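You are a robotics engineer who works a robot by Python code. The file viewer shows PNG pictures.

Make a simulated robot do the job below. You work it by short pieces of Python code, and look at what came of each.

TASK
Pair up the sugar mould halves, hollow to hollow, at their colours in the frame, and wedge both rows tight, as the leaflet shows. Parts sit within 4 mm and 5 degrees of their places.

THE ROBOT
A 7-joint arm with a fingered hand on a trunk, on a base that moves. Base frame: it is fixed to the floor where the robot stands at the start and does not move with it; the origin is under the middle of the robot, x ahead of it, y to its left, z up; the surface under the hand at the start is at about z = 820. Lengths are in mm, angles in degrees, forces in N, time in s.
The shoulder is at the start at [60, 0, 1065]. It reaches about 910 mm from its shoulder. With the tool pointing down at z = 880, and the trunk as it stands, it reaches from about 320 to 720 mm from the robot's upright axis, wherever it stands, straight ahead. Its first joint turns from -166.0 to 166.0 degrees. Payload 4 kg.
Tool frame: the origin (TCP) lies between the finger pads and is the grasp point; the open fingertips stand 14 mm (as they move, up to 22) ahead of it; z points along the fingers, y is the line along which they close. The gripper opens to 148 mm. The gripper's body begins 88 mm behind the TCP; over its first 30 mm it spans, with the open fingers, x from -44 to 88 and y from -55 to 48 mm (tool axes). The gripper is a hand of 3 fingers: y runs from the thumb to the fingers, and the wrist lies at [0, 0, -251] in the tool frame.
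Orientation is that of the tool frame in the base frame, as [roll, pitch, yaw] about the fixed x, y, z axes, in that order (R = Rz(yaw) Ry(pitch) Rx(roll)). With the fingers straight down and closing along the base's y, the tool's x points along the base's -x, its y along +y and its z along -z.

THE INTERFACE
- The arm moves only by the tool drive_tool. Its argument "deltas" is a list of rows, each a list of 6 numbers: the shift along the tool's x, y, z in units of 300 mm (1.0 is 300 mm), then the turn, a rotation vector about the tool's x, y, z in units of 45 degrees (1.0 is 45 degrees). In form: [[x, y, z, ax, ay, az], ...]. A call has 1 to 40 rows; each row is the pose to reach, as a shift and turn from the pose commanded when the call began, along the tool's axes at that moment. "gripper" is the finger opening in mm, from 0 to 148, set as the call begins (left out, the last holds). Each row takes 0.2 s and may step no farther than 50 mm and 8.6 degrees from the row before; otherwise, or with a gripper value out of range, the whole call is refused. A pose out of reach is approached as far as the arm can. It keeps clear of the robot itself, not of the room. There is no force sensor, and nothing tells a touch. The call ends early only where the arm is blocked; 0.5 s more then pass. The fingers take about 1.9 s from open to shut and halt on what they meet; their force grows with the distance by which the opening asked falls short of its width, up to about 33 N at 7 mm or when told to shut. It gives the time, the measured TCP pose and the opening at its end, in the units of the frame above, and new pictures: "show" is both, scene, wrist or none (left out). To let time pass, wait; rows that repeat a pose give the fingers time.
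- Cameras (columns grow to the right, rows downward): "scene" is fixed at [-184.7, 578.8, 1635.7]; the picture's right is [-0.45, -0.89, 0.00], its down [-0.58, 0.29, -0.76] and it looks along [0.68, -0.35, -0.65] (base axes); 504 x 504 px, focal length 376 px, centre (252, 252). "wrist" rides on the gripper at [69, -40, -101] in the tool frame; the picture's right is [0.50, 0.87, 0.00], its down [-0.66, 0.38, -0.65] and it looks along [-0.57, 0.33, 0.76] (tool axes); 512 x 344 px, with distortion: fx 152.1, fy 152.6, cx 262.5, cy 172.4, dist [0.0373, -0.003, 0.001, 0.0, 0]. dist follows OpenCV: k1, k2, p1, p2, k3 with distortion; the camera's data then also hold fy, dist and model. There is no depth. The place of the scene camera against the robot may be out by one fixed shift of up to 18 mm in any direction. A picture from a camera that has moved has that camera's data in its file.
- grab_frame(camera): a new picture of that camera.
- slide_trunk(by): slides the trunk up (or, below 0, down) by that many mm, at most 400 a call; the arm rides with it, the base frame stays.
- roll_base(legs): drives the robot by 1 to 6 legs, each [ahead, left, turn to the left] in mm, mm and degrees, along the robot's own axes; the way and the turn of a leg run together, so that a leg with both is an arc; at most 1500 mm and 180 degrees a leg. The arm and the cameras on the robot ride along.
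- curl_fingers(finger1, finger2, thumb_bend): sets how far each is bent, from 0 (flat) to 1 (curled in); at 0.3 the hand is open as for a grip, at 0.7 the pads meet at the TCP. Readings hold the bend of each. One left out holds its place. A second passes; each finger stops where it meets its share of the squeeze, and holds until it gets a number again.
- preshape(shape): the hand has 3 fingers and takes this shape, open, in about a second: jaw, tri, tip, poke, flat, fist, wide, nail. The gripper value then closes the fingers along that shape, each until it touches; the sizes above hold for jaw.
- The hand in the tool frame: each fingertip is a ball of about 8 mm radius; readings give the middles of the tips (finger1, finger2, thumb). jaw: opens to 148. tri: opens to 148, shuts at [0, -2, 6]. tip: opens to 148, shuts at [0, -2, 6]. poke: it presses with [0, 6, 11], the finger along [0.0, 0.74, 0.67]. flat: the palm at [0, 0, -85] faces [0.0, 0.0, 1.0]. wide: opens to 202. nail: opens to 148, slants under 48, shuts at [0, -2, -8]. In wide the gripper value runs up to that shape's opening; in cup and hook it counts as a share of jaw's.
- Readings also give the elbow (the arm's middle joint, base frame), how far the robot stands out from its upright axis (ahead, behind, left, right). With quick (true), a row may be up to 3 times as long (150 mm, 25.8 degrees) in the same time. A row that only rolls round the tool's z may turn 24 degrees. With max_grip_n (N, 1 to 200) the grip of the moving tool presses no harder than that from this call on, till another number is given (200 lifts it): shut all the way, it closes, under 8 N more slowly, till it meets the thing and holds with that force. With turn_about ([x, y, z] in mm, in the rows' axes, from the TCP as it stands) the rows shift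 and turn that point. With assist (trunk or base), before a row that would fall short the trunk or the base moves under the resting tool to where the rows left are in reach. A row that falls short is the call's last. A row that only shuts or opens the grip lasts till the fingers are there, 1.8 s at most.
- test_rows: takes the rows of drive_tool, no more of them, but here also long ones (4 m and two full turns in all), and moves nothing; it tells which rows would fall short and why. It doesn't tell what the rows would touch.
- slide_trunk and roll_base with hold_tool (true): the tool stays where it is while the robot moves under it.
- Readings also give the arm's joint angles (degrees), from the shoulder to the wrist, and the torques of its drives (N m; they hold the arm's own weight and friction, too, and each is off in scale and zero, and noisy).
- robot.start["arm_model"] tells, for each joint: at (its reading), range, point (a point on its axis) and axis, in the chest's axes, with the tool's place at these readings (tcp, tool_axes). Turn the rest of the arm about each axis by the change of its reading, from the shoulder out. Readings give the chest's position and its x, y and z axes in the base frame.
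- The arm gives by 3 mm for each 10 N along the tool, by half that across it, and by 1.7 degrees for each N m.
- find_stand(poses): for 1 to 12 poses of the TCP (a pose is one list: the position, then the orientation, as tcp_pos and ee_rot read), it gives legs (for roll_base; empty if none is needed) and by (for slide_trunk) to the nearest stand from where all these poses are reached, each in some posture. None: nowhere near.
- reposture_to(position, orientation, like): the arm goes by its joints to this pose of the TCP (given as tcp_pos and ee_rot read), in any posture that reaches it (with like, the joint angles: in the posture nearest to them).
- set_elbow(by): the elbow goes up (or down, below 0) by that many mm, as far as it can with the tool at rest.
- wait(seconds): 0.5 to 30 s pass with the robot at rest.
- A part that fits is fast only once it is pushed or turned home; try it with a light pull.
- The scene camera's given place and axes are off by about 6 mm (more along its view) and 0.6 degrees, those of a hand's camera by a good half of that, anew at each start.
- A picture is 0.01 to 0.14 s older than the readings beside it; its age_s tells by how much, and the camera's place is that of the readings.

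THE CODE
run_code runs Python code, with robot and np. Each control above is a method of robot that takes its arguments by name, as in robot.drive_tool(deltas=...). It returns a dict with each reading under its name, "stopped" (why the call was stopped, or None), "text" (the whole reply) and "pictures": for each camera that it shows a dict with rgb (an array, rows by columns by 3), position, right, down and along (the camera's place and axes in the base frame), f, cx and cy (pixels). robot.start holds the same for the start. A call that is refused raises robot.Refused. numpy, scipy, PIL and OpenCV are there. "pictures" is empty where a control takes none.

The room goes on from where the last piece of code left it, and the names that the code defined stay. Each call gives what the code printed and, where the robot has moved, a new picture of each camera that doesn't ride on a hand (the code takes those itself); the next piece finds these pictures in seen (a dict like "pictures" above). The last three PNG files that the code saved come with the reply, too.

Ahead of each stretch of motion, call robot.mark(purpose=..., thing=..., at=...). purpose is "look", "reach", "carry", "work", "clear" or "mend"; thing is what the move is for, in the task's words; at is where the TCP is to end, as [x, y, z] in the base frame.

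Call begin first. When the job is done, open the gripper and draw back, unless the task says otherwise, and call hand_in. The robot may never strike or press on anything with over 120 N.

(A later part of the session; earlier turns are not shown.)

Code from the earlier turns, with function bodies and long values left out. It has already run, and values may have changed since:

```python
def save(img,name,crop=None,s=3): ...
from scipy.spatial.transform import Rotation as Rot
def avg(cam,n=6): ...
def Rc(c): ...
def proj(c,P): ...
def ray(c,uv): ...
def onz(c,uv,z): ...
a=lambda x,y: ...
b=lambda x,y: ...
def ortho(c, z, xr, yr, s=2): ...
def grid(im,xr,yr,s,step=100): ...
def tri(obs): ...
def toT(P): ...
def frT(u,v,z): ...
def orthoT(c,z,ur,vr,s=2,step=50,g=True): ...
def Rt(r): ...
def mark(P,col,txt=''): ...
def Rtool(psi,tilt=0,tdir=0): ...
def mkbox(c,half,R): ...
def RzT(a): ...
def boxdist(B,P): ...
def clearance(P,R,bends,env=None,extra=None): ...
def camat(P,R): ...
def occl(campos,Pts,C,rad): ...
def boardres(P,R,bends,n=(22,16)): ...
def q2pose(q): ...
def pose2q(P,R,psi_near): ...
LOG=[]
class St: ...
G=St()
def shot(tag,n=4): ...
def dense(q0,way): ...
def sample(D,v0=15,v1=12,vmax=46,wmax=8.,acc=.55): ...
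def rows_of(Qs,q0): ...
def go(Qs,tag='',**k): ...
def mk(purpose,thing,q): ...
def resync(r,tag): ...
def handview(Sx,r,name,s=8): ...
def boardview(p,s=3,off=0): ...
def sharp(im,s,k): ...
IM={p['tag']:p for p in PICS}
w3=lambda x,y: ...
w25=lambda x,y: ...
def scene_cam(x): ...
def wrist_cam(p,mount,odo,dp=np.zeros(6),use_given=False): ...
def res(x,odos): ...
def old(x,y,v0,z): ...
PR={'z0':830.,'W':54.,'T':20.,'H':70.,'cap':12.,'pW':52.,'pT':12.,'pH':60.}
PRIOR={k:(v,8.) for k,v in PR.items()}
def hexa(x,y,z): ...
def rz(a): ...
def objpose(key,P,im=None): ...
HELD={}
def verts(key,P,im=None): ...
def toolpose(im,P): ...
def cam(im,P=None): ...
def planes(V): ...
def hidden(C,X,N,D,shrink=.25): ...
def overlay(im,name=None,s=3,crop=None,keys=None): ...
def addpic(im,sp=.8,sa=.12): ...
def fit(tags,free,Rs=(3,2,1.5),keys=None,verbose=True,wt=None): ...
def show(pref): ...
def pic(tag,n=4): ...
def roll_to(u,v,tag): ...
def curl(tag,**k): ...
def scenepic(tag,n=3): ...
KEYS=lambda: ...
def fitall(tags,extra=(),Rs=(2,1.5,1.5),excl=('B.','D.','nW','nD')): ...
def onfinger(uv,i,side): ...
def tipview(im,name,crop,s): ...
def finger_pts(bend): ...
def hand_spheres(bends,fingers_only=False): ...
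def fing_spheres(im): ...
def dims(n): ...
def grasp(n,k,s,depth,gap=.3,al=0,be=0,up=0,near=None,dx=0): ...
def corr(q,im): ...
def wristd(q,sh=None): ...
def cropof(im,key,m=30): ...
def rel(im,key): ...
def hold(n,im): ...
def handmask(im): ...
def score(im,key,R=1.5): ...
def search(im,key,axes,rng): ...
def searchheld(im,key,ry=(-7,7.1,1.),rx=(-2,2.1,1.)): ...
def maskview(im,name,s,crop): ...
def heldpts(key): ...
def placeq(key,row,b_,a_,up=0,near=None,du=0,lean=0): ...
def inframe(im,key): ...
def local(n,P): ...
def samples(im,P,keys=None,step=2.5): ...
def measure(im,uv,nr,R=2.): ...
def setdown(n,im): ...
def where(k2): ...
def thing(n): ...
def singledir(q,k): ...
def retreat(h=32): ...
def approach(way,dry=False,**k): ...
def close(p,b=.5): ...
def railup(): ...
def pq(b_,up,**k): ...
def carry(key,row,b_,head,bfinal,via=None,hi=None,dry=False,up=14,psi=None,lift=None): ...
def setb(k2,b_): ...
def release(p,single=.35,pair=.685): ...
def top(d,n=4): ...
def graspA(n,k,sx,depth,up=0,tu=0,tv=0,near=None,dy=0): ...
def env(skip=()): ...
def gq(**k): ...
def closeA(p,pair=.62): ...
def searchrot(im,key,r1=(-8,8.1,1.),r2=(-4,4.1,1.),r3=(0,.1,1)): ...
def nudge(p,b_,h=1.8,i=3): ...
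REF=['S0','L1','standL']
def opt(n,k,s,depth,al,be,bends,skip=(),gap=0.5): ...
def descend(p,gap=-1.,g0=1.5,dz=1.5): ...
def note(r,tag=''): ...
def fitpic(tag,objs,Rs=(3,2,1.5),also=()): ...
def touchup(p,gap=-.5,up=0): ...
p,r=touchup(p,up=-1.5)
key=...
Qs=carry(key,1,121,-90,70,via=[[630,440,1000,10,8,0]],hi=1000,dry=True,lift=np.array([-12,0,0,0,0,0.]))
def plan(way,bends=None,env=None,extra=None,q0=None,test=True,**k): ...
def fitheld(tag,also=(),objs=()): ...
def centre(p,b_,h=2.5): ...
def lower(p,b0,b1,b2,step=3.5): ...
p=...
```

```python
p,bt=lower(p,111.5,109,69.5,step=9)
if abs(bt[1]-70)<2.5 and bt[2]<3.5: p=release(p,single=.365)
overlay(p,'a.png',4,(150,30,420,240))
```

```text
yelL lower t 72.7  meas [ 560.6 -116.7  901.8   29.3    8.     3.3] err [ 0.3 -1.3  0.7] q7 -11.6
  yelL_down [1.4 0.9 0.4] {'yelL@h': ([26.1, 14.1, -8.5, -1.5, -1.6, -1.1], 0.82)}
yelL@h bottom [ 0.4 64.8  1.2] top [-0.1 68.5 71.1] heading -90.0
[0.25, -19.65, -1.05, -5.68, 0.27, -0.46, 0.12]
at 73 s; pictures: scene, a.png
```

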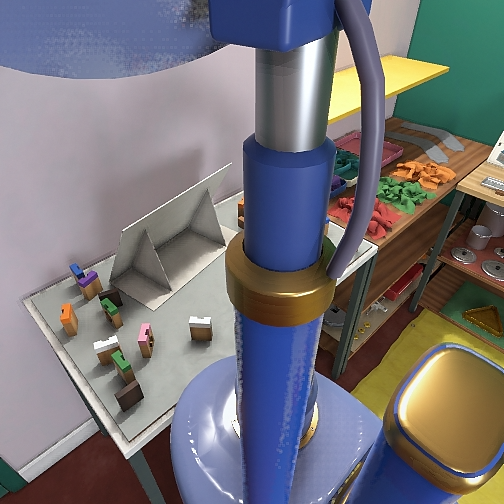

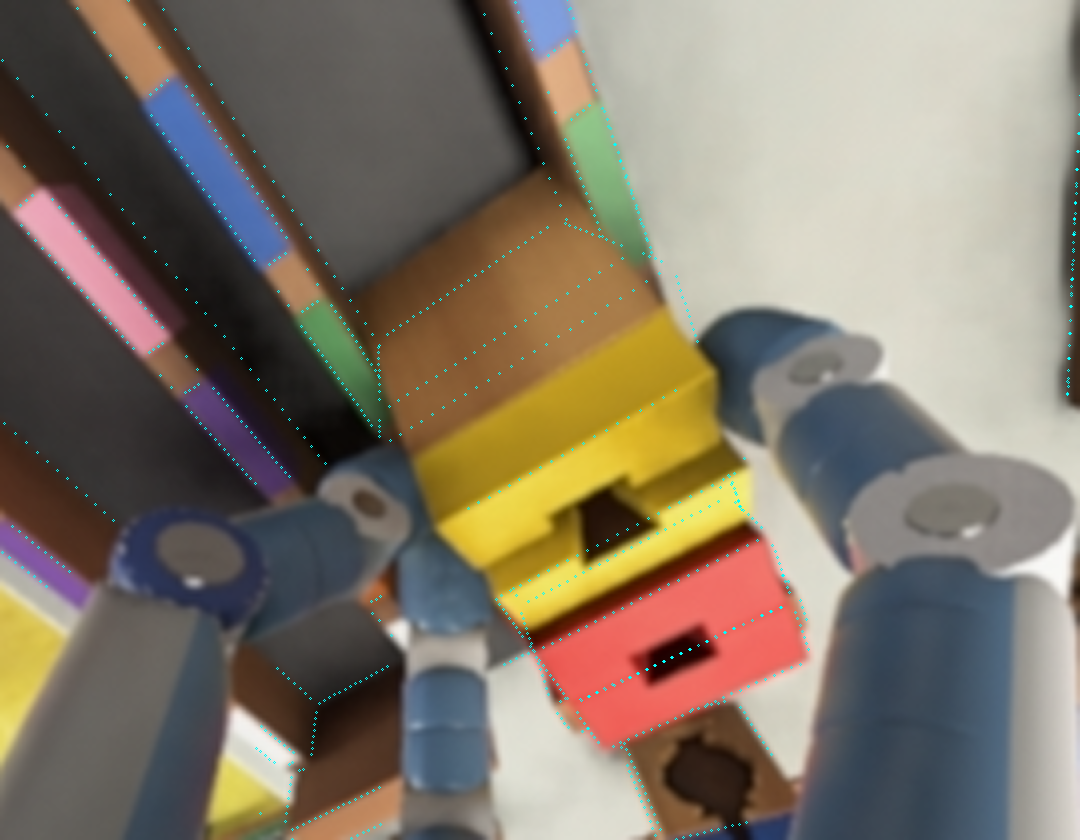

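```python
print(G.r['bend'],G.r['fingertips'],G.r['joint torques'],LOG[-2][1]['joint torques'])
c=cam(p); oF,RF=objpose('F',PR); F_=lambda X:(X-oF)@RF-[PR['F.pitch']/2,0,PR['F.floor']]
cr=lambda x,y:(150+x/4,30+y/4); zf=PR['z0']+PR['F.floor']
print('bottom edge',F_(onz(c,[cr(350,293),cr(542,172)],zf)))
def ona(uv,a_):
    d=ray(c,uv)[0]@RF; o=F_(c['position']); return o+d*(a_-o[0])/d[0]
for nm,uv in dict(heldtopfront=cr(716,372),heldtopback=cr(722,438),matefront=cr(750,468),mateback=cr(752,520),heldcap=cr(667,308),heldbot=cr(542,172),red=cr(765,535)).items(): print(nm,ona(uv,26))
for nm,uv in dict(heldtopfront=cr(440,528),heldtopback=cr(482,568),matefront=cr(497,598),mateback=cr(528,632),heldcap=cr(413,465),heldbot=cr(350,293),red=cr(533,645)).items(): print(nm,ona(uv,-26))
save(p['rgb'],'a.png',(220,60,370,230),7)
```

```text
[0.42, 0.7, 0.7] [[52.3, 27.7, 9.4], [-7.0, 4.4, 6.0], [0.0, -9.7, 6.5]] [0.25, -19.65, -1.05, -5.68, 0.27, -0.46, 0.12] [0.35, -17.85, -1.17, -5.67, 0.13, 0.1, 0.11]
bottom edge [[-26.3 109.6  -0. ]
 [ 26.1 107.1  -0. ]]
heldtopfront [26.  78.2 71.6]
heldtopback [26.  61.  63.5]
matefront [26.  58.8 72.8]
mateback [26.  40.5 64.4]
heldcap [26.  86.4 58. ]
heldbot [ 26.  107.2   0.8]
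red [26.  39.5 68.9]
heldtopfront [-26.   78.6  71.7]
heldtopback [-26.   59.9  61.8]
matefront [-26.   54.9  66.8]
mateback [-26.   37.6  60.8]
heldcap [-26.   86.5  59.2]
heldbot [-26.  109.9   2.3]
red [-26.   36.8  64.5]
at 73 s; pictures: a.png
```

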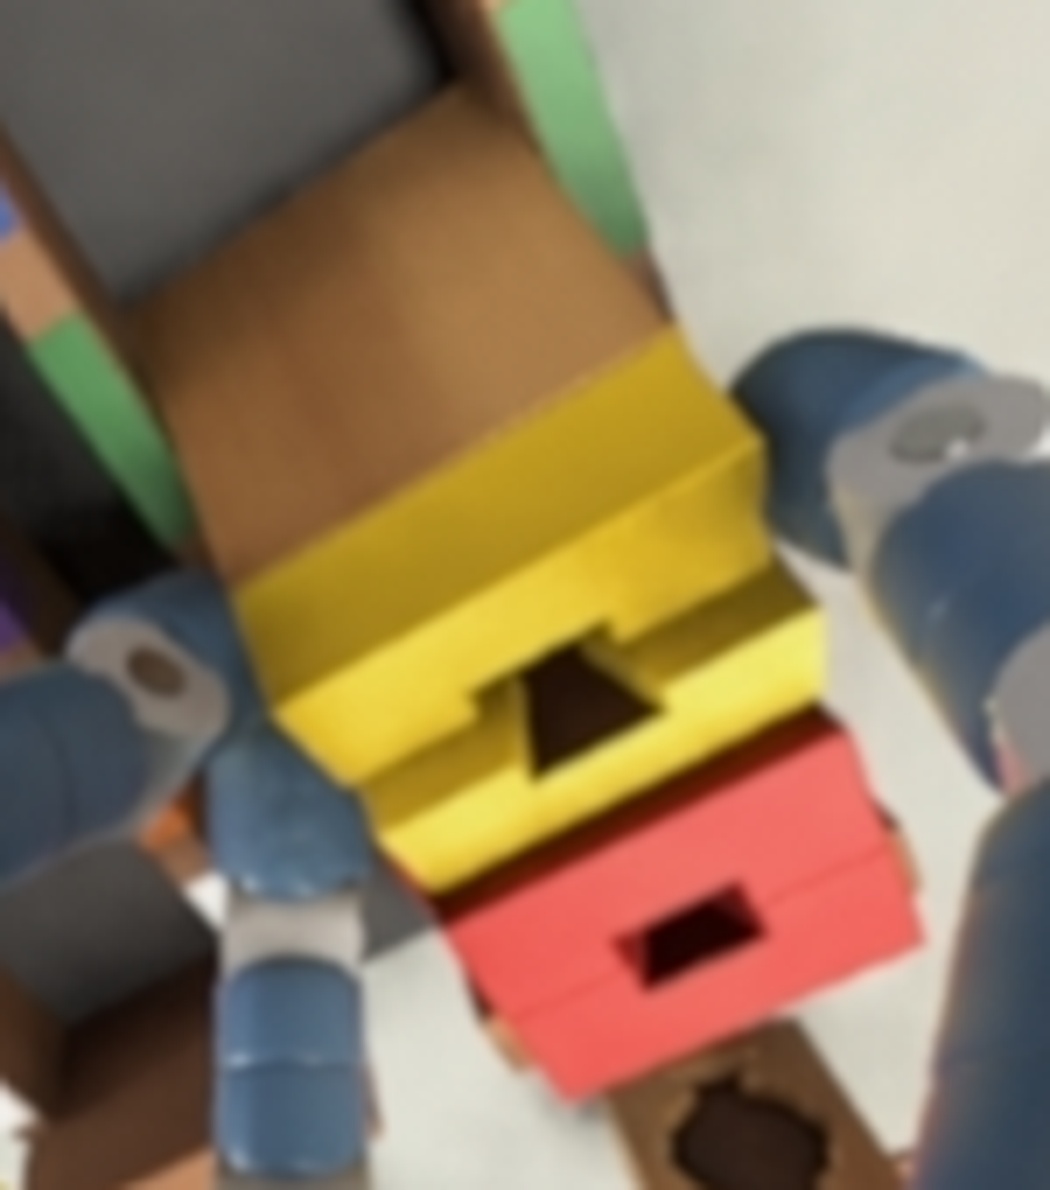

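```python
def setheld_world(im,key,top_ab,lean,head=None,row=None):
    oF,RF=objpose('F',PR); row=row or G.row; Ro=RF@Rot.from_euler('x',lean,degrees=True).as_matrix()@rz(G.head if head is None else head)
    Pt,R=toolpose(im,PR); HELD[key]=R.T@Ro; t=R.T@(oF+RF@(np.array(top_ab)+[row*PR['F.pitch']/2,0,PR['F.floor']])-Pt)
    for k,v in zip('xyzabc',[*t,0,0,0]): PR[key+'.'+k]=float(v); PRIOR[key+'.'+k]=(float(v),3)
def inframe(im,key):
    o,Ro=objpose(key,PR,im); oF,RF=objpose('F',PR); n=key.split('@')[0]; bt=(o-oF)@RF-[0,0,PR['F.floor']]; Rl=RF.T@Ro; tp=bt+Rl[:,2]*dims(n)[2]
    row=np.sign(bt[0]); off=[row*PR['F.pitch']/2,0,0]; G.lean=np.degrees(np.arctan2(Rl[1,2],Rl[2,2])); G.top=tp-off
    print(key,'bottom',bt-off,'top',tp-off,'heading %.1f lean %.1f'%(np.degrees(np.arctan2(-Rl[0,1],Rl[1,1]) if 0 else np.arctan2(Rl[1,0],Rl[0,0])),G.lean)); return bt-off
setheld_world(p,key,[0,69.5,67.5],23)
km='yelR@f'; setb(km,76.6)
for k_,v_ in (('t',-23.),('z',3.9)): PR[km+'.'+k_]=v_; PRIOR[km+'.'+k_]=(v_,2)
fitpic('yelL_down',[key,km],Rs=(3,2,1.5,1.2)); inframe(p,key); print(where(km),rel(p,key))
overlay(p,'a.png',7,(220,60,370,230))
```

```text
yelL_down [1.4 0.9 0.4] {'yelL@h': ([26.3, 12.4, -5.1, 1.5, 1.6, 0.5], 0.59), 'yelR@f': ([591.1, -105.9, 90.1, -25.3, 3.5], 0.81)}
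yelL@h bottom [  0.5 100.    4.5] top [-0.3 70.3 67.8] heading -90.0 lean -25.1
[ 0.7 78.9 89.9] [[  4.3  31.8  -9.7]
 [ 14.6 -31.1 -10.6]
 [  0.2 -32.  -17. ]]
at 73 s; pictures: a.png
```

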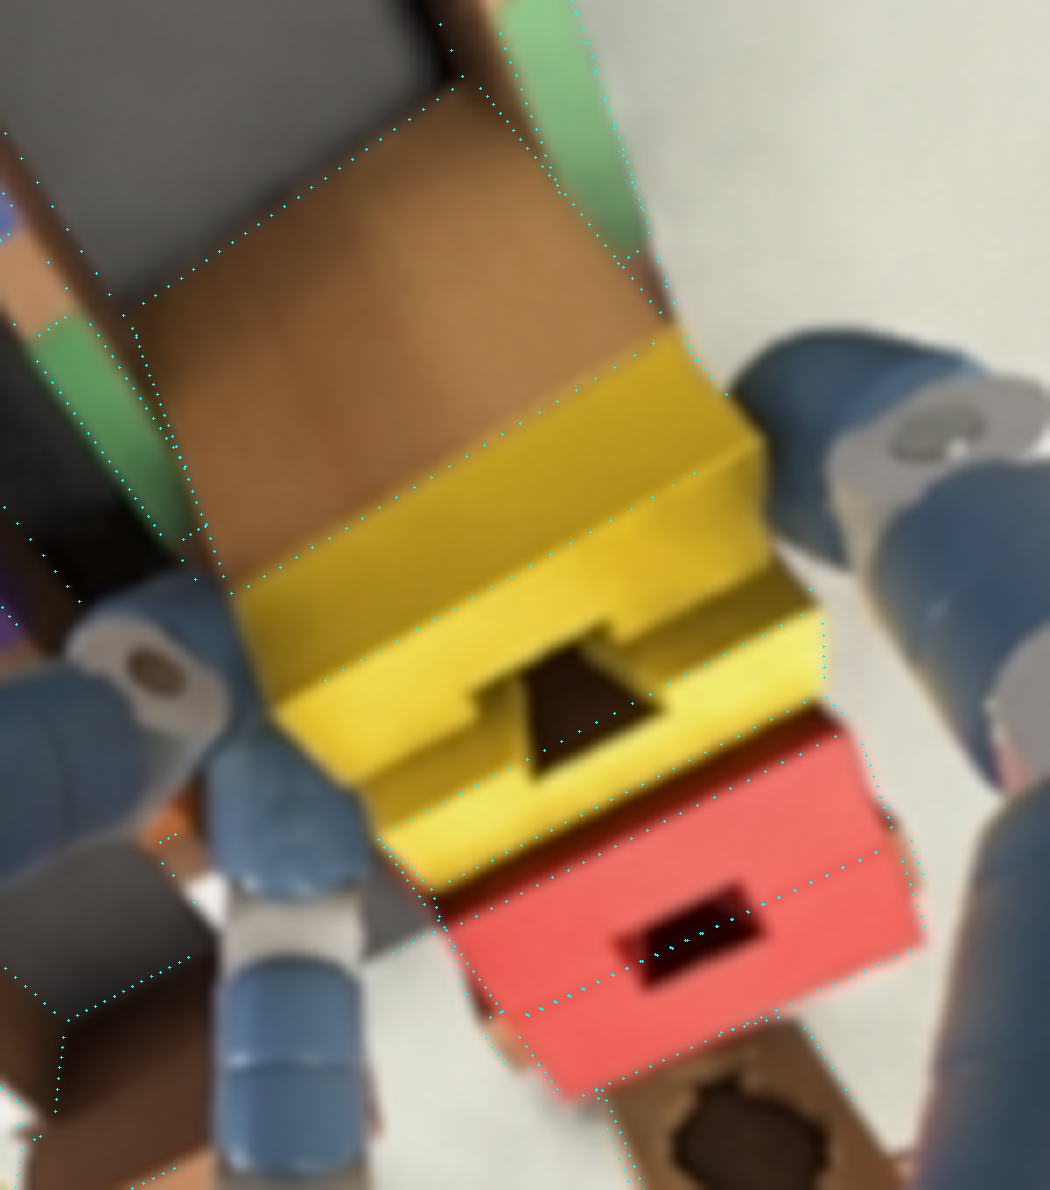

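```python
mk('mend',thing('yelL'),G.q+[0,26,1.5,0,0,0])
q0=G.q.copy(); go(np.array([q0+[-.3,dv,dz,0,0,0] for dv,dz in ((4,.5),(10,1.2),(16,1.6),(22,1.7),(26,1.5))]),'back')
p=pic('yelL_back'); print(G.r['bend'],G.r['fingertips'])
def searchlean(im,key,tops,leans,z=70):
    best=(-1,)
    for tb in tops:
        for l_ in leans:
            setheld_world(im,key,[0,tb,z],l_); s=score(im,key)
            if s>best[0]: best=(s,tb,l_)
    print(best); setheld_world(im,key,[0,best[1],z],best[2])
fitpic('yelL_back',[],Rs=(2,1.5)); searchlean(p,key,np.arange(93,104,1.5),np.arange(-4,26,2))
fitpic('yelL_back',[key,km],Rs=(3,2,1.5,1.2)); inframe(p,key); print(where(km),rel(p,key))
overlay(p,'a.png',6,(210,60,380,240))
```

```text
back t 74.1  meas [560.8 -89.9 902.   29.3   8.1   3.2] err [ 0.8 -0.5 -0.6] q7 -11.5
[0.42, 0.7, 0.7] [[51.2, 29.6, 8.2], [-7.0, 4.4, 6.0], [-0.4, -8.1, 6.2]]
  yelL_back [ 1.1 -0.1 -0.3] {}
(0.33971493098196026, np.float64(99.0), np.int64(8))
  yelL_back [ 1.  -0.  -0.4] {'yelL@h': ([28.5, 9.7, -9.1, -1.5, 0.0, 2.4], 0.59), 'yelR@f': ([591.0, -106.1, 90.5, -24.8, 3.4], 0.68)}
yelL@h bottom [  0.6 108.1   2. ] top [-0.6 99.4 71.5] heading -92.5 lean -7.1
[ 0.6 78.7 90.3] [[  5.7  31.7 -13. ]
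 [ 15.5 -30.8 -18.2]
 [  1.4 -31.7 -19.4]]
at 74 s; pictures: scene, a.png
```

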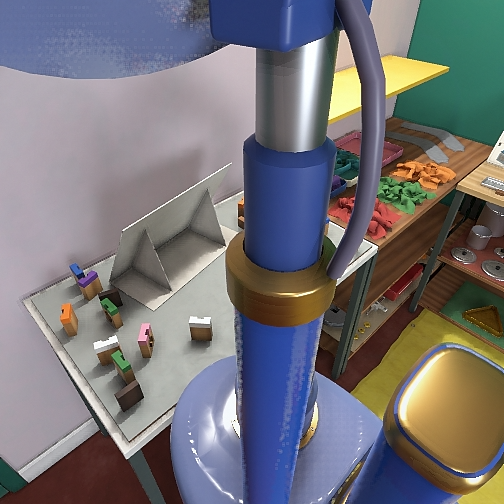

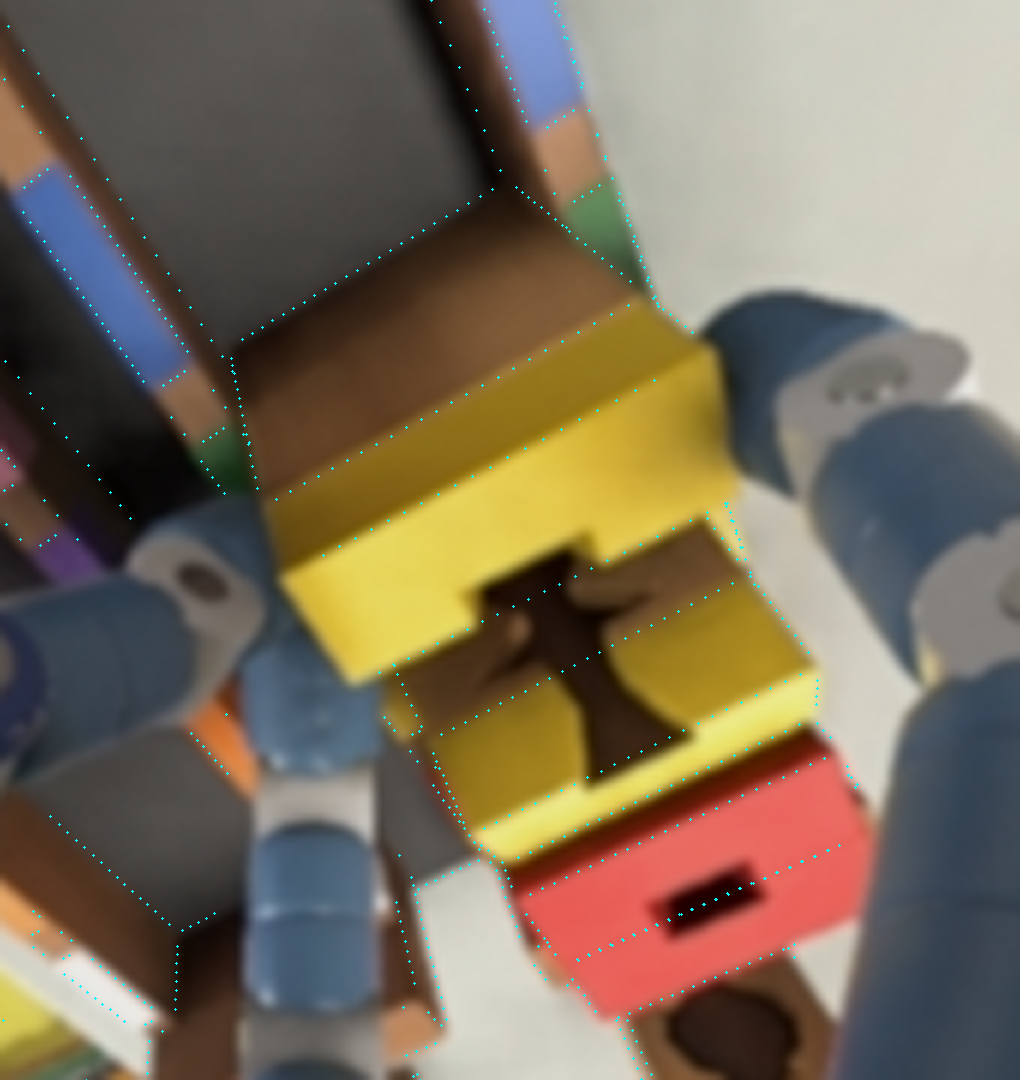

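```python
curl('open',finger1=.35,finger2=.68,thumb_bend=.68)
k2=setdown('yelL',p); setb(k2,108); PR[k2+'.a']=-90.; PRIOR[k2+'.a']=(-90.,2)
p=pic('yelL_rel'); fitpic('yelL_rel',[])
search(p,k2,[{k2+'.v':1}],[np.arange(-5,5.1,1)]); fitpic('yelL_rel',[k2,km],Rs=(2.5,1.5,1.2)); print(where(k2),where(km),rel(p,k2))
overlay(p,'a.png',6,(210,60,380,240))
G.job=dict(n='yelL',k=0,s=1,depth=25,al=2,be=0); print(gq(gap=-1),G.q,top(clearance(*q2pose(gq(gap=-1)),G.r['bend'],env()),5))
```

```text
open t 75.2  meas [561.  -91.  900.4  29.2   8.2   3.2] err [ 0.9 -1.6 -2.2] q7 -11.4
  bend [0.35, 0.68, 0.68] tips [[61.5, 36.1, 6.7], [-9.6, 6.0, 6.2], [0.2, -12.0, 5.7]] open 63.2
  yelL_rel [0.8 1.1 0.3] {}
search 0.41 (np.float64(-2.0),)
  yelL_rel [0.8 1.1 0.3] {'yelL@f': ([591.0, -78.6, -89.6], 0.58), 'yelR@f': ([591.0, -106.2, 90.4, -24.6, 3.3], 0.69)}
[  0.7 106.2 -89.7] [ 0.6 78.6 90.2] [[ 13.2  42.5  -9.7]
 [ 20.9 -33.6 -20.3]
 [  0.5 -33.8 -18.7]]
[561.9 -78.8 894.7  30.4   2.    0. ] [560.  -89.4 902.6  29.3   7.9   3.4] {'yelL': 0.8, 'F15': 9.0, 'yelR': 13.6, 'F20': 14.2, 'F8': 21.0}
at 75 s; pictures: scene, a.png
```

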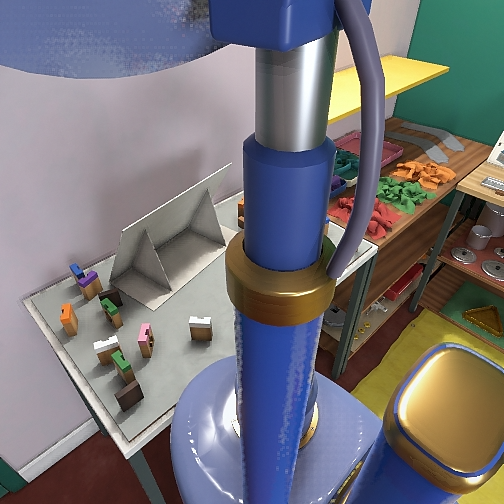

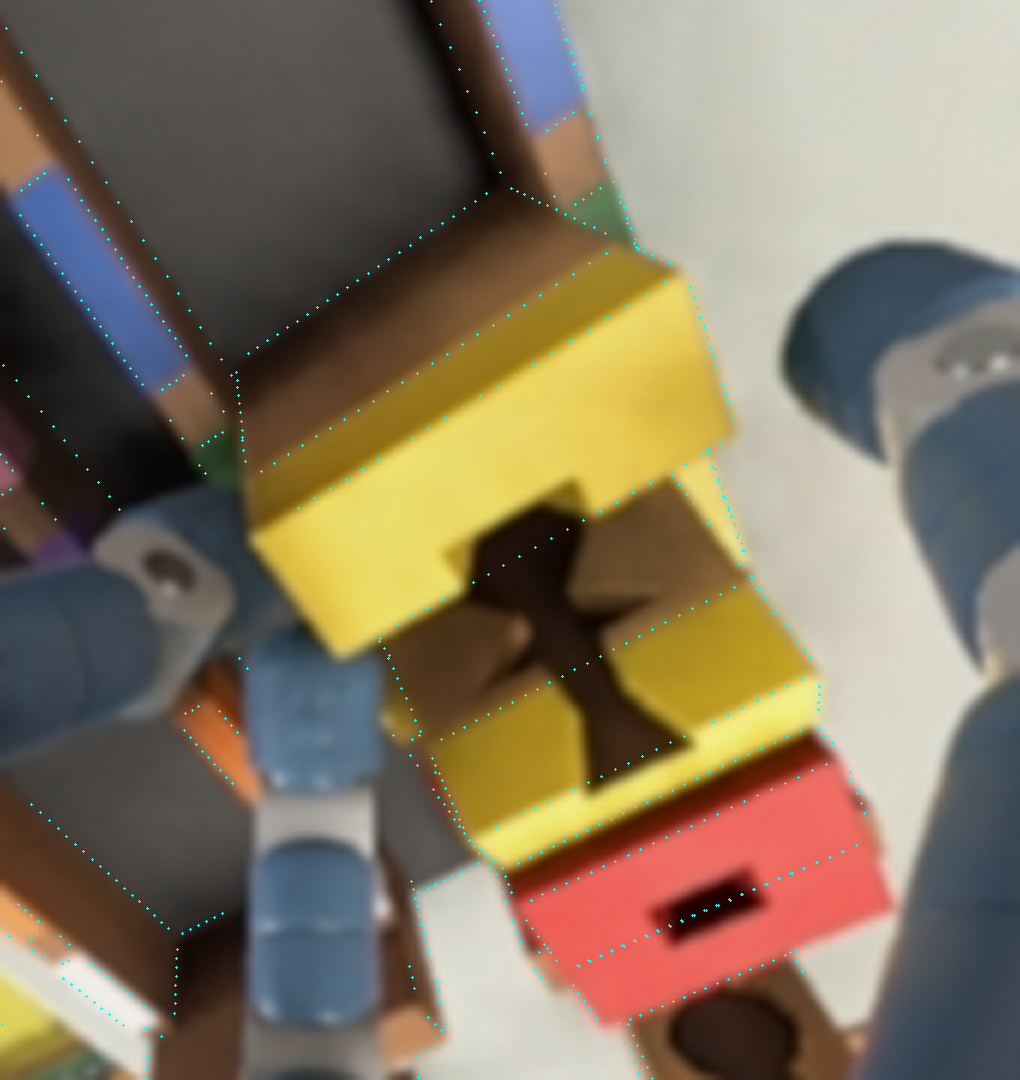

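```python
G.force=30
mk('mend',thing('yelL'),gq(gap=-1))
qa=corr(gq(gap=1.5,up=2),p); qb=corr(gq(gap=-1.5),p)
go(np.array([G.q+[-2.5,1,0,0,0,0],(G.q+[-2.5,1,0,0,0,0]+qa)/2,qa,qb]),'regrip',max_grip_n=G.force)
p=pic('yelL_at'); fitpic('yelL_at',[k2],also=['yelL_rel']); r=rel(p,k2); print(r)
if abs(r[1:,0].mean())<1.6:
    p,key=close(p); G.key=key; inframe(p,key)
overlay(p,'a.png',6,(210,60,380,240))
```

```text
regrip t 76.3  meas [561.5 -77.7 895.4  30.3   1.9   0.1] err [ 1.1  0.3 -1.3] q7 -6.0
  yelL_at [ 0.9 -1.1 -0.1] {'yelL@f': ([591.0, -78.6, -89.5], 0.5)}
[[ -0.3  43.6 -21.8]
 [ 10.1 -34.2 -24.7]
 [-10.4 -34.7 -24.2]]
close t 77.5  meas [561.7 -77.6 895.2  30.4   2.    0.1] err [ 1.4  0.4 -1.5] q7 -6.0
  bend [0.43, 0.7, 0.69] tips [[50.8, 29.2, 7.3], [-6.9, 3.7, 5.7], [0.2, -9.0, 6.4]] open 48.1
search 0.33 (np.float64(-2.0), np.float64(0.0))
  yelL_held [ 1.  -1.2  0. ] {'yelL@h': ([24.0, 13.8, -18.0, 0.8, -0.2, 0.8], 0.52)}
[[ -0.3  31.9 -23.9]
 [  7.4 -30.7 -24.9]
 [ -7.1 -31.1 -25.8]]
bottom [588.8 -78.1 844.2] lean [ 0.5 -0.6]
yelL@h bottom [ -1.5 106.7   0.6] top [ -0.9 106.   70.6] heading -90.5 lean -0.6
at 78 s; pictures: scene, a.png
```

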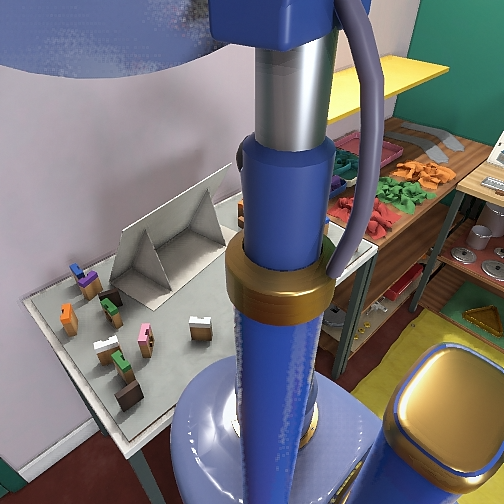

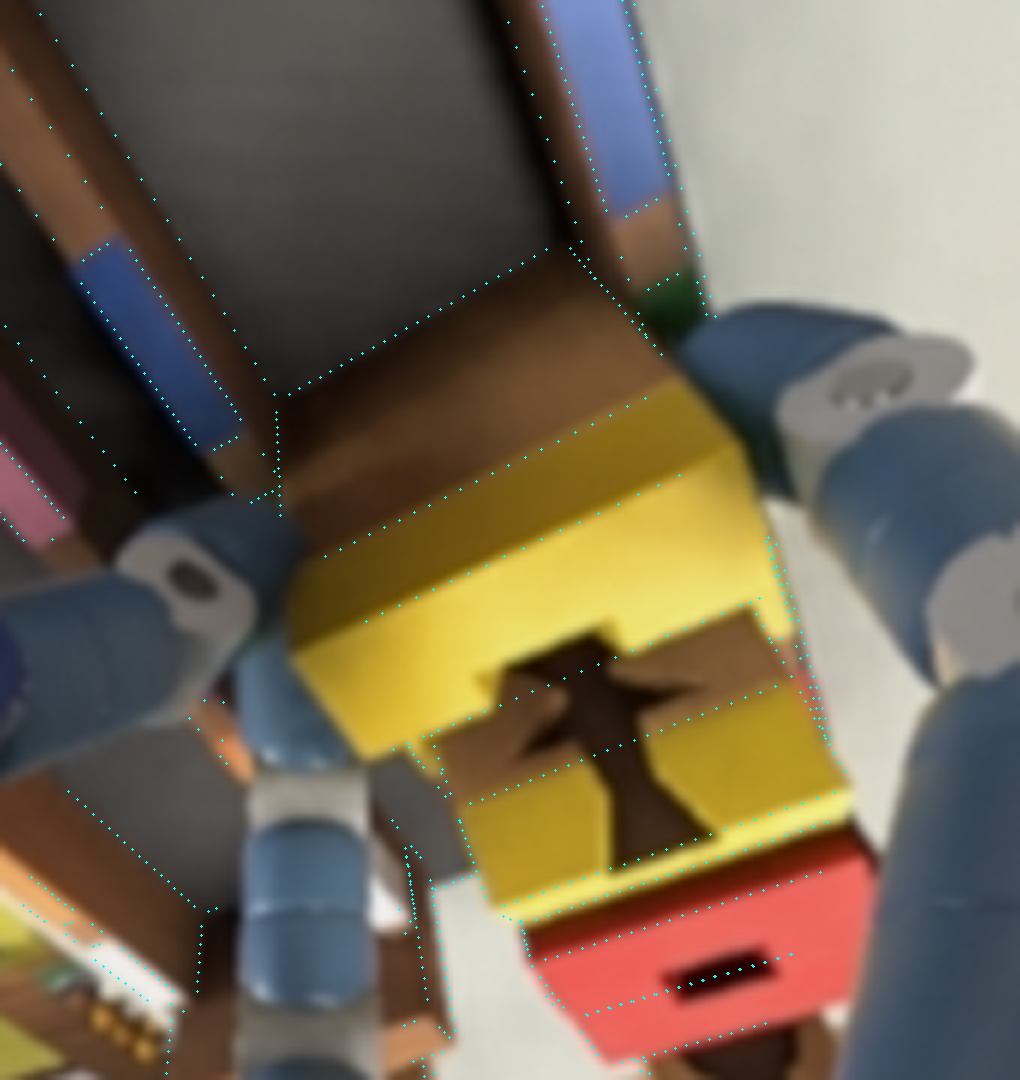

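```python
mk('mend',thing('yelR'),pq(70,0))
go(np.array([corr(pq(106.5,4,lean=1.5,du=.4),p),corr(pq(102,5.5,lean=3,du=.4),p),corr(pq(96,5.5,lean=3),p)]),'push1')
p=pic('yelL_p1'); setb(km,76.5); PR[km+'.t']=-23
fitpic('yelL_p1',[key,km],Rs=(3,2,1.5,1.2)); inframe(p,key); print(where(km),rel(p,key).round(1).tolist())
overlay(p,'a.png',6,(210,60,380,240))
```

```text
push1 t 78.5  meas [561.  -85.3 900.9  31.    2.3  -3.3] err [-0.4  0.5 -0.4] q7 -5.9
  yelL_p1 [ 1.1 -0.2 -0.5] {'yelL@h': ([24.2, 14.7, -18.1, 2.2, 0.1, 1.0], 0.5), 'yelR@f': ([590.9, -106.9, 90.5, -24.8, 3.0], 0.56)}
yelL@h bottom [-1.5 98.3  6.1] top [-0.7 99.9 76.1] heading -90.1 lean 1.3
[ 0.5 77.9 90.3] [[0.2, 32.5, -24.8], [7.4, -31.0, -25.2], [-6.5, -30.9, -24.8]]
at 78 s; pictures: scene, a.png
```

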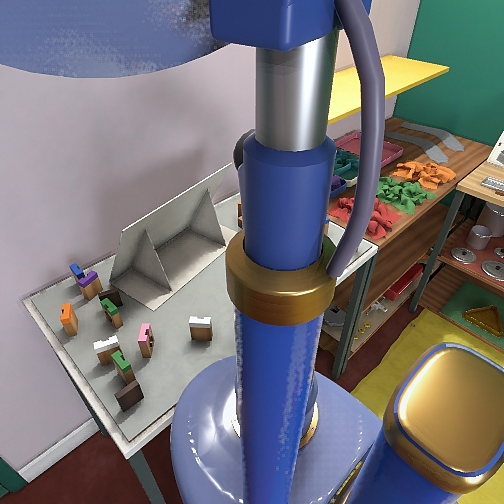

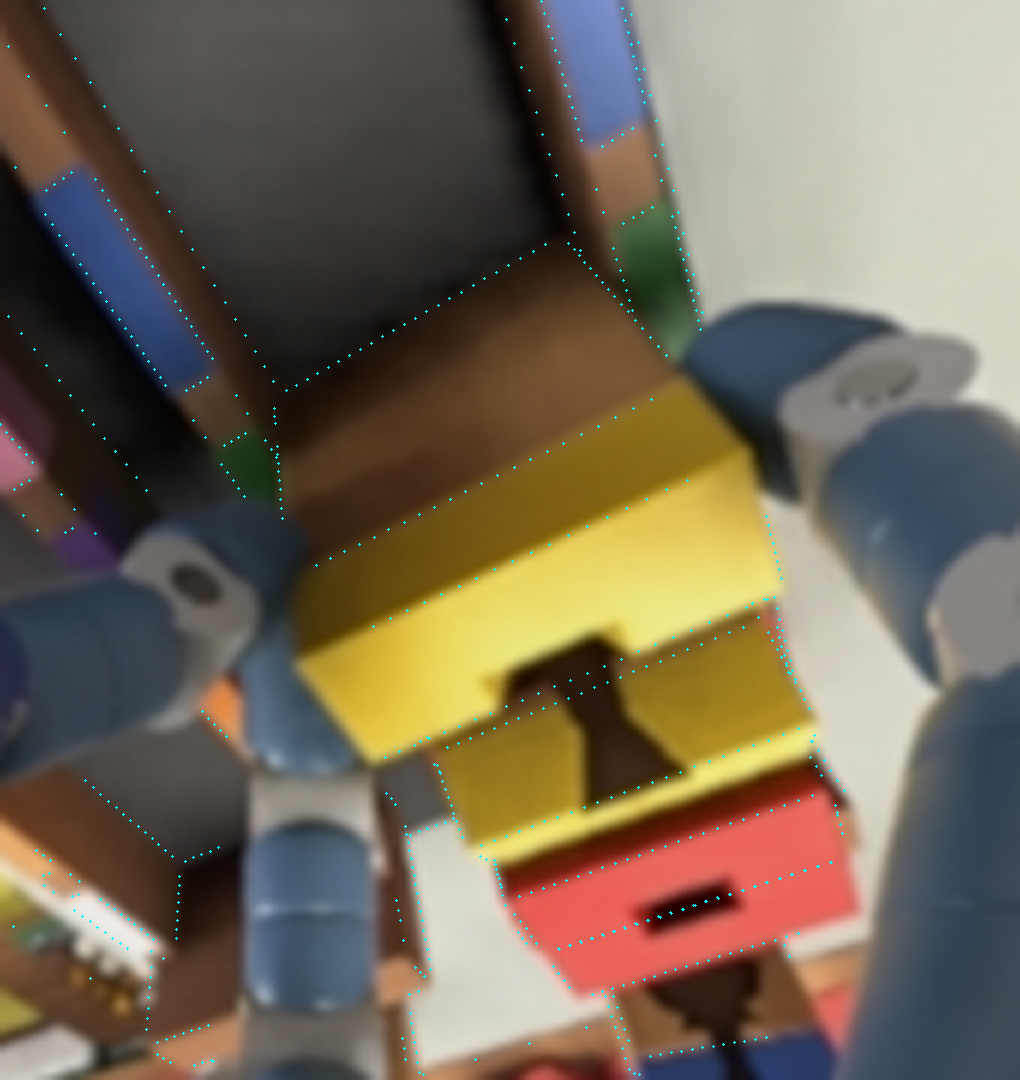

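```python
go(np.array([corr(pq(97.5,5,lean=2.5,du=.5),p),corr(pq(93,4.5,lean=3,du=.3),p),corr(pq(88.5,4.5,lean=3,du=.3),p)]),'push2')
p=pic('yelL_p2')
def setlean(km,t,bw=40):
    t_=np.radians(t); setb(km,bw+70*np.sin(t_)+10*np.cos(t_))
    for k_,v_ in (('t',-t),('z',10*np.sin(t_))): PR[km+'.'+k_]=float(v_); PRIOR[km+'.'+k_]=(float(v_),1.5)
fitpic('yelL_p2',[key],Rs=(3,2,1.5))
sc=[]
for t in np.arange(10,27,1.): setlean(km,t); sc.append((round(score(p,km),2),t))
print(sorted(sc)[-3:]); setlean(km,max(sc)[1])
fitpic('yelL_p2',[key,km],Rs=(2,1.5,1.2)); inframe(p,key); print(where(km),rel(p,key).round(1).tolist())
overlay(p,'a.png',6,(210,60,380,240))
```

```text
push2 t 79.5  meas [562.6 -92.9 898.4  31.5   2.9  -5. ] err [-0.1  1.3 -1. ] q7 -6.6
  yelL_p2 [ 0.9 -0.8  0.5] {'yelL@h': ([23.7, 12.7, -18.2, 0.6, 1.1, 1.0], 0.47)}
[(0.46, np.float64(18.0)), (0.5, np.float64(16.0)), (0.55, np.float64(17.0))]
  yelL_p2 [ 0.9 -0.8  0.6] {'yelL@h': ([23.7, 12.6, -18.3, 0.7, 1.3, 0.9], 0.47), 'yelR@f': ([590.8, -115.9, 90.7, -15.4, 2.6], 0.8)}
yelL@h bottom [ 0.8 89.5  5.1] top [-1.3 94.2 74.9] heading -89.6 lean 3.8
[ 0.4 68.9 90.5] [[0.9, 31.5, -25.4], [9.0, -32.5, -25.3], [-7.0, -32.0, -25.4]]
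at 79 s; pictures: scene, a.png
```

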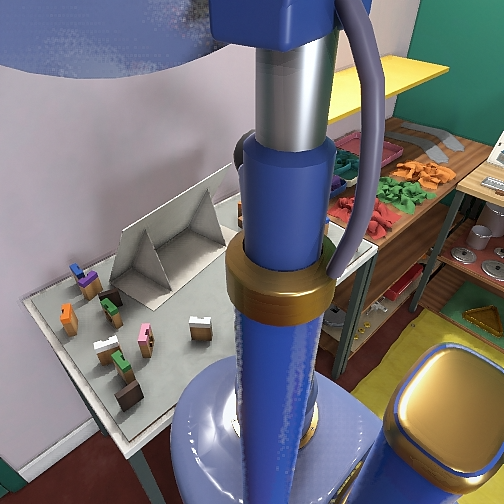

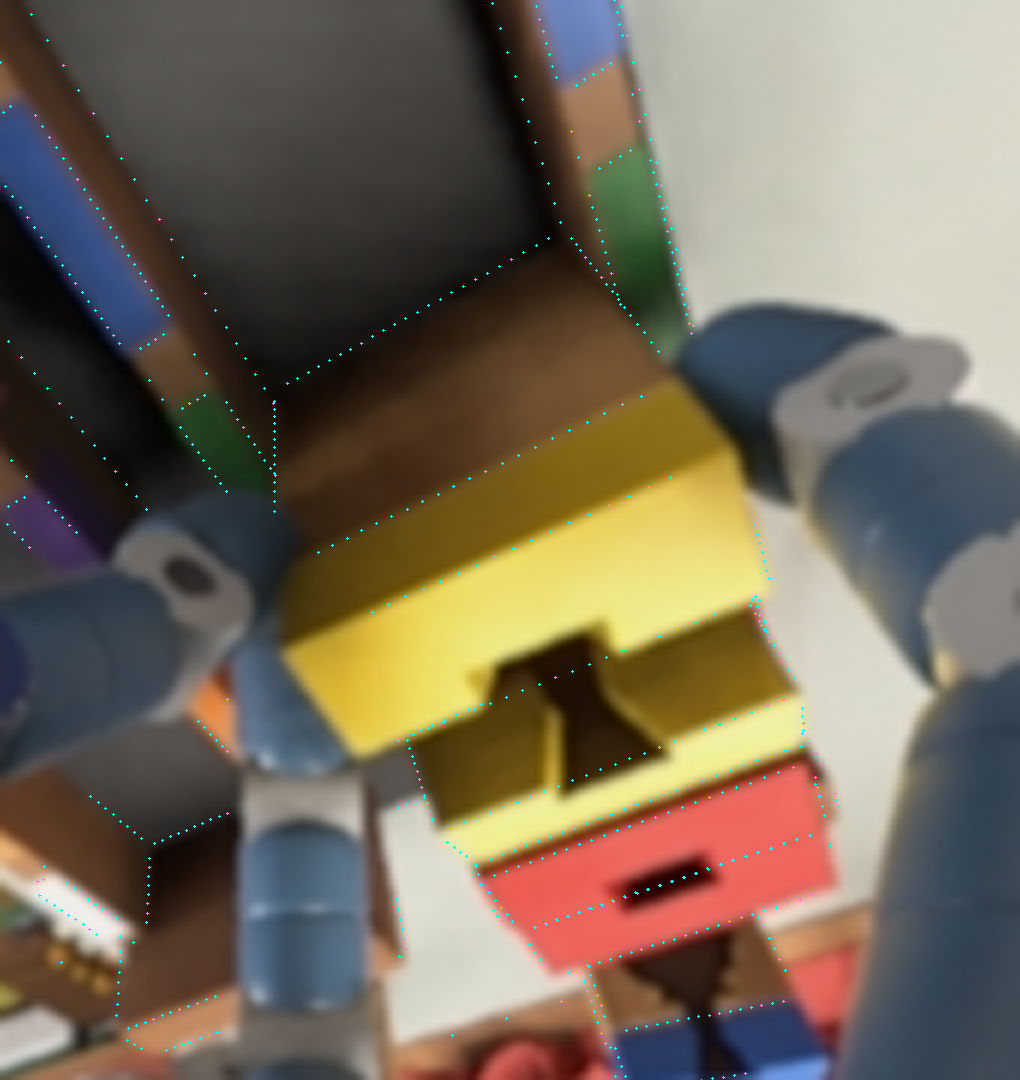

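```python
def relq(p,**kw):  # shift only, keeping the present orientation
    pass
qn=lambda b_,u_,l_,du=0:corr(pq(b_,u_,lean=l_,du=du),p)
q1=qn(84,4.5,3.5); q2=qn(79,4.2,3); q3=qn(74,4,2.5)
go(np.array([q1,q2,q3]),'push3')
p=pic('yelL_p3'); fitpic('yelL_p3',[key],Rs=(3,2,1.5)); bt=inframe(p,key)
for k_ in 'tz': PR.pop(km+'.'+k_)
setb(km,bt[1]-20); fitpic('yelL_p3',[key,km],Rs=(2,1.5,1.2)); inframe(p,key); print(where(km),rel(p,key).round(1).tolist())
overlay(p,'a.png',6,(210,60,380,240))
```

```text
push3 t 80.8  meas [ 563.2 -111.4  899.6   30.7    1.3   -3.7] err [-0.2 -0.9  0.5] q7 -5.2
  yelL_p3 [ 1.8 -0.6 -0.1] {'yelL@h': ([24.6, 10.5, -20.2, 0.7, 1.6, 3.2], 0.35)}
yelL@h bottom [ 0.8 74.4  6.5] top [ 0.3 77.1 76.4] heading -92.6 lean 2.2
  yelL_p3 [ 1.7 -0.6 -0.1] {'yelL@h': ([24.5, 10.8, -19.7, 1.1, 1.7, 3.3], 0.35), 'yelR@f': ([590.6, -130.4, 89.7], 0.21)}
yelL@h bottom [ 0.7 74.6  6. ] top [ 0.4 76.8 76. ] heading -92.7 lean 1.8
[ 0.2 54.4 89.5] [[1.2, 29.9, -27.6], [11.1, -32.5, -27.1], [-4.9, -32.7, -28.7]]
at 81 s; pictures: scene, a.png
```

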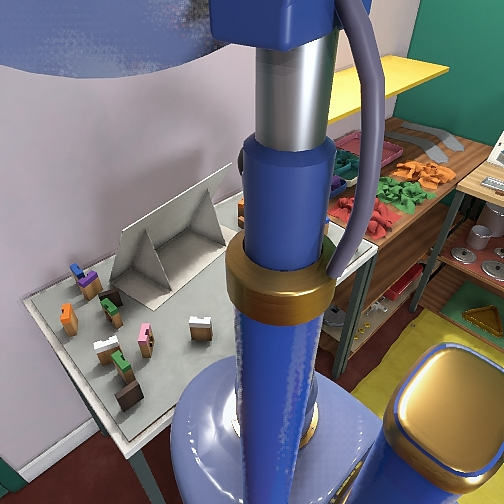

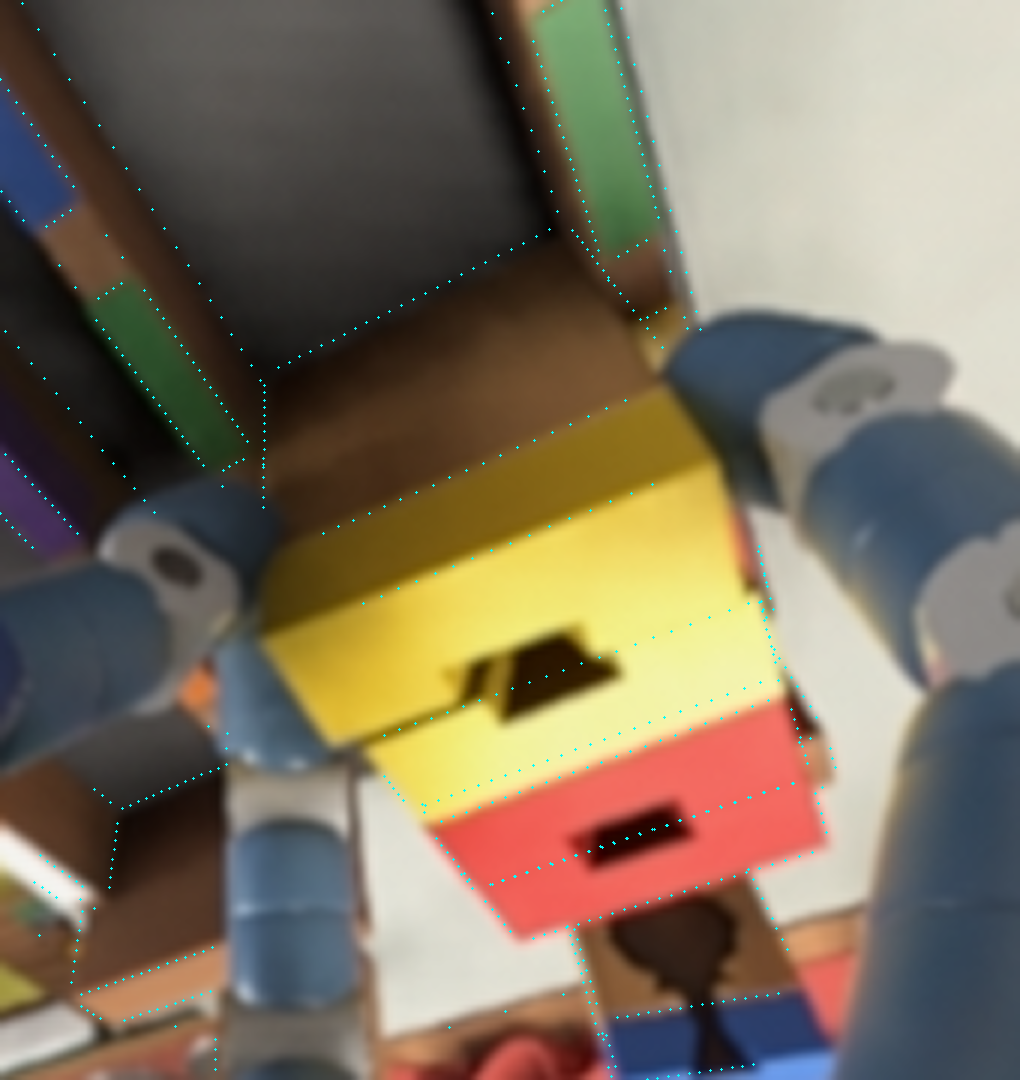

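```python
sc=[]
for t in np.arange(0,8,1.): setlean(km,t); sc.append((round(score(p,km),2),t))
print(sc); setlean(km,max(sc)[1])
fitpic('yelL_p3',[key,km],Rs=(2,1.5,1.2)); inframe(p,key)
qa=qn(71.5,3.5,1.5); qb=qn(70,2,.5); qc=qn(69.8,0,0)
for q_ in (qa,qb,qc): q_[3]=G.q[3]+(q_[3]-G.q[3])*.5
go(np.array([qa,qb,qc]),'push4')
p=pic('yelL_down'); 
for k_ in 'tz': PR.pop(km+'.'+k_)
setb(km,50); fitpic('yelL_down',[key],Rs=(3,2,1.5)); bt=inframe(p,key)
overlay(p,'b.png',6,(210,60,380,240))
if bt[2]<3.5 and abs(G.lean)<4: p=release(p,single=.365)
overlay(p,'a.png',6,(210,60,380,240))
```

```text
[(0.76, np.float64(0.0)), (0.68, np.float64(1.0)), (0.61, np.float64(2.0)), (0.56, np.float64(3.0)), (0.53, np.float64(4.0)), (0.5, np.float64(5.0)), (0.44, np.float64(6.0)), (0.36, np.float64(7.0))]
  yelL_p3 [ 1.7 -0.6 -0.1] {'yelL@h': ([24.5, 10.8, -19.7, 1.1, 1.6, 3.4], 0.35), 'yelR@f': ([590.6, -134.8, 90.3, 0.1, 0.0], 0.83)}
yelL@h bottom [ 0.7 74.6  6. ] top [ 0.5 76.8 76. ] heading -92.8 lean 1.8
push4 t 81.9  meas [ 563.9 -117.2  895.    32.3    1.6   -1.7] err [0.7 0.9 1.9] q7 -7.4
  yelL_down [ 1.1 -0.6 -0.4] {'yelL@h': ([24.5, 10.3, -20.7, 0.1, 2.5, 0.8], 0.38)}
yelL@h bottom [ 2.1 71.3  2.3] top [ 0.1 71.8 72.3] heading -88.5 lean 0.4
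open t 83.2  meas [ 563.2 -119.2  892.9   32.1    1.2   -1.7] err [ 0.  -1.  -0.2] q7 -7.1
  bend [0.36, 0.68, 0.68] tips [[61.8, 35.1, 6.5], [-11.0, 6.2, 6.6], [0.3, -12.7, 6.1]] open 62.4
fit {'yelL_rel': (870, 0.19)}
{'redF': [0.4, 9.9, 90.0], 'redN': [1.5, 30.0, -89.9], 'yelR': [0.9, 49.9, 90.0], 'yelL': [1.0, 70.3, -89.9]} [[2.5, 44.2, -26.3], [16.3, -32.9, -27.6], [-5.7, -33.2, -27.8]]
at 83 s; pictures: scene, b.png, a.png
```

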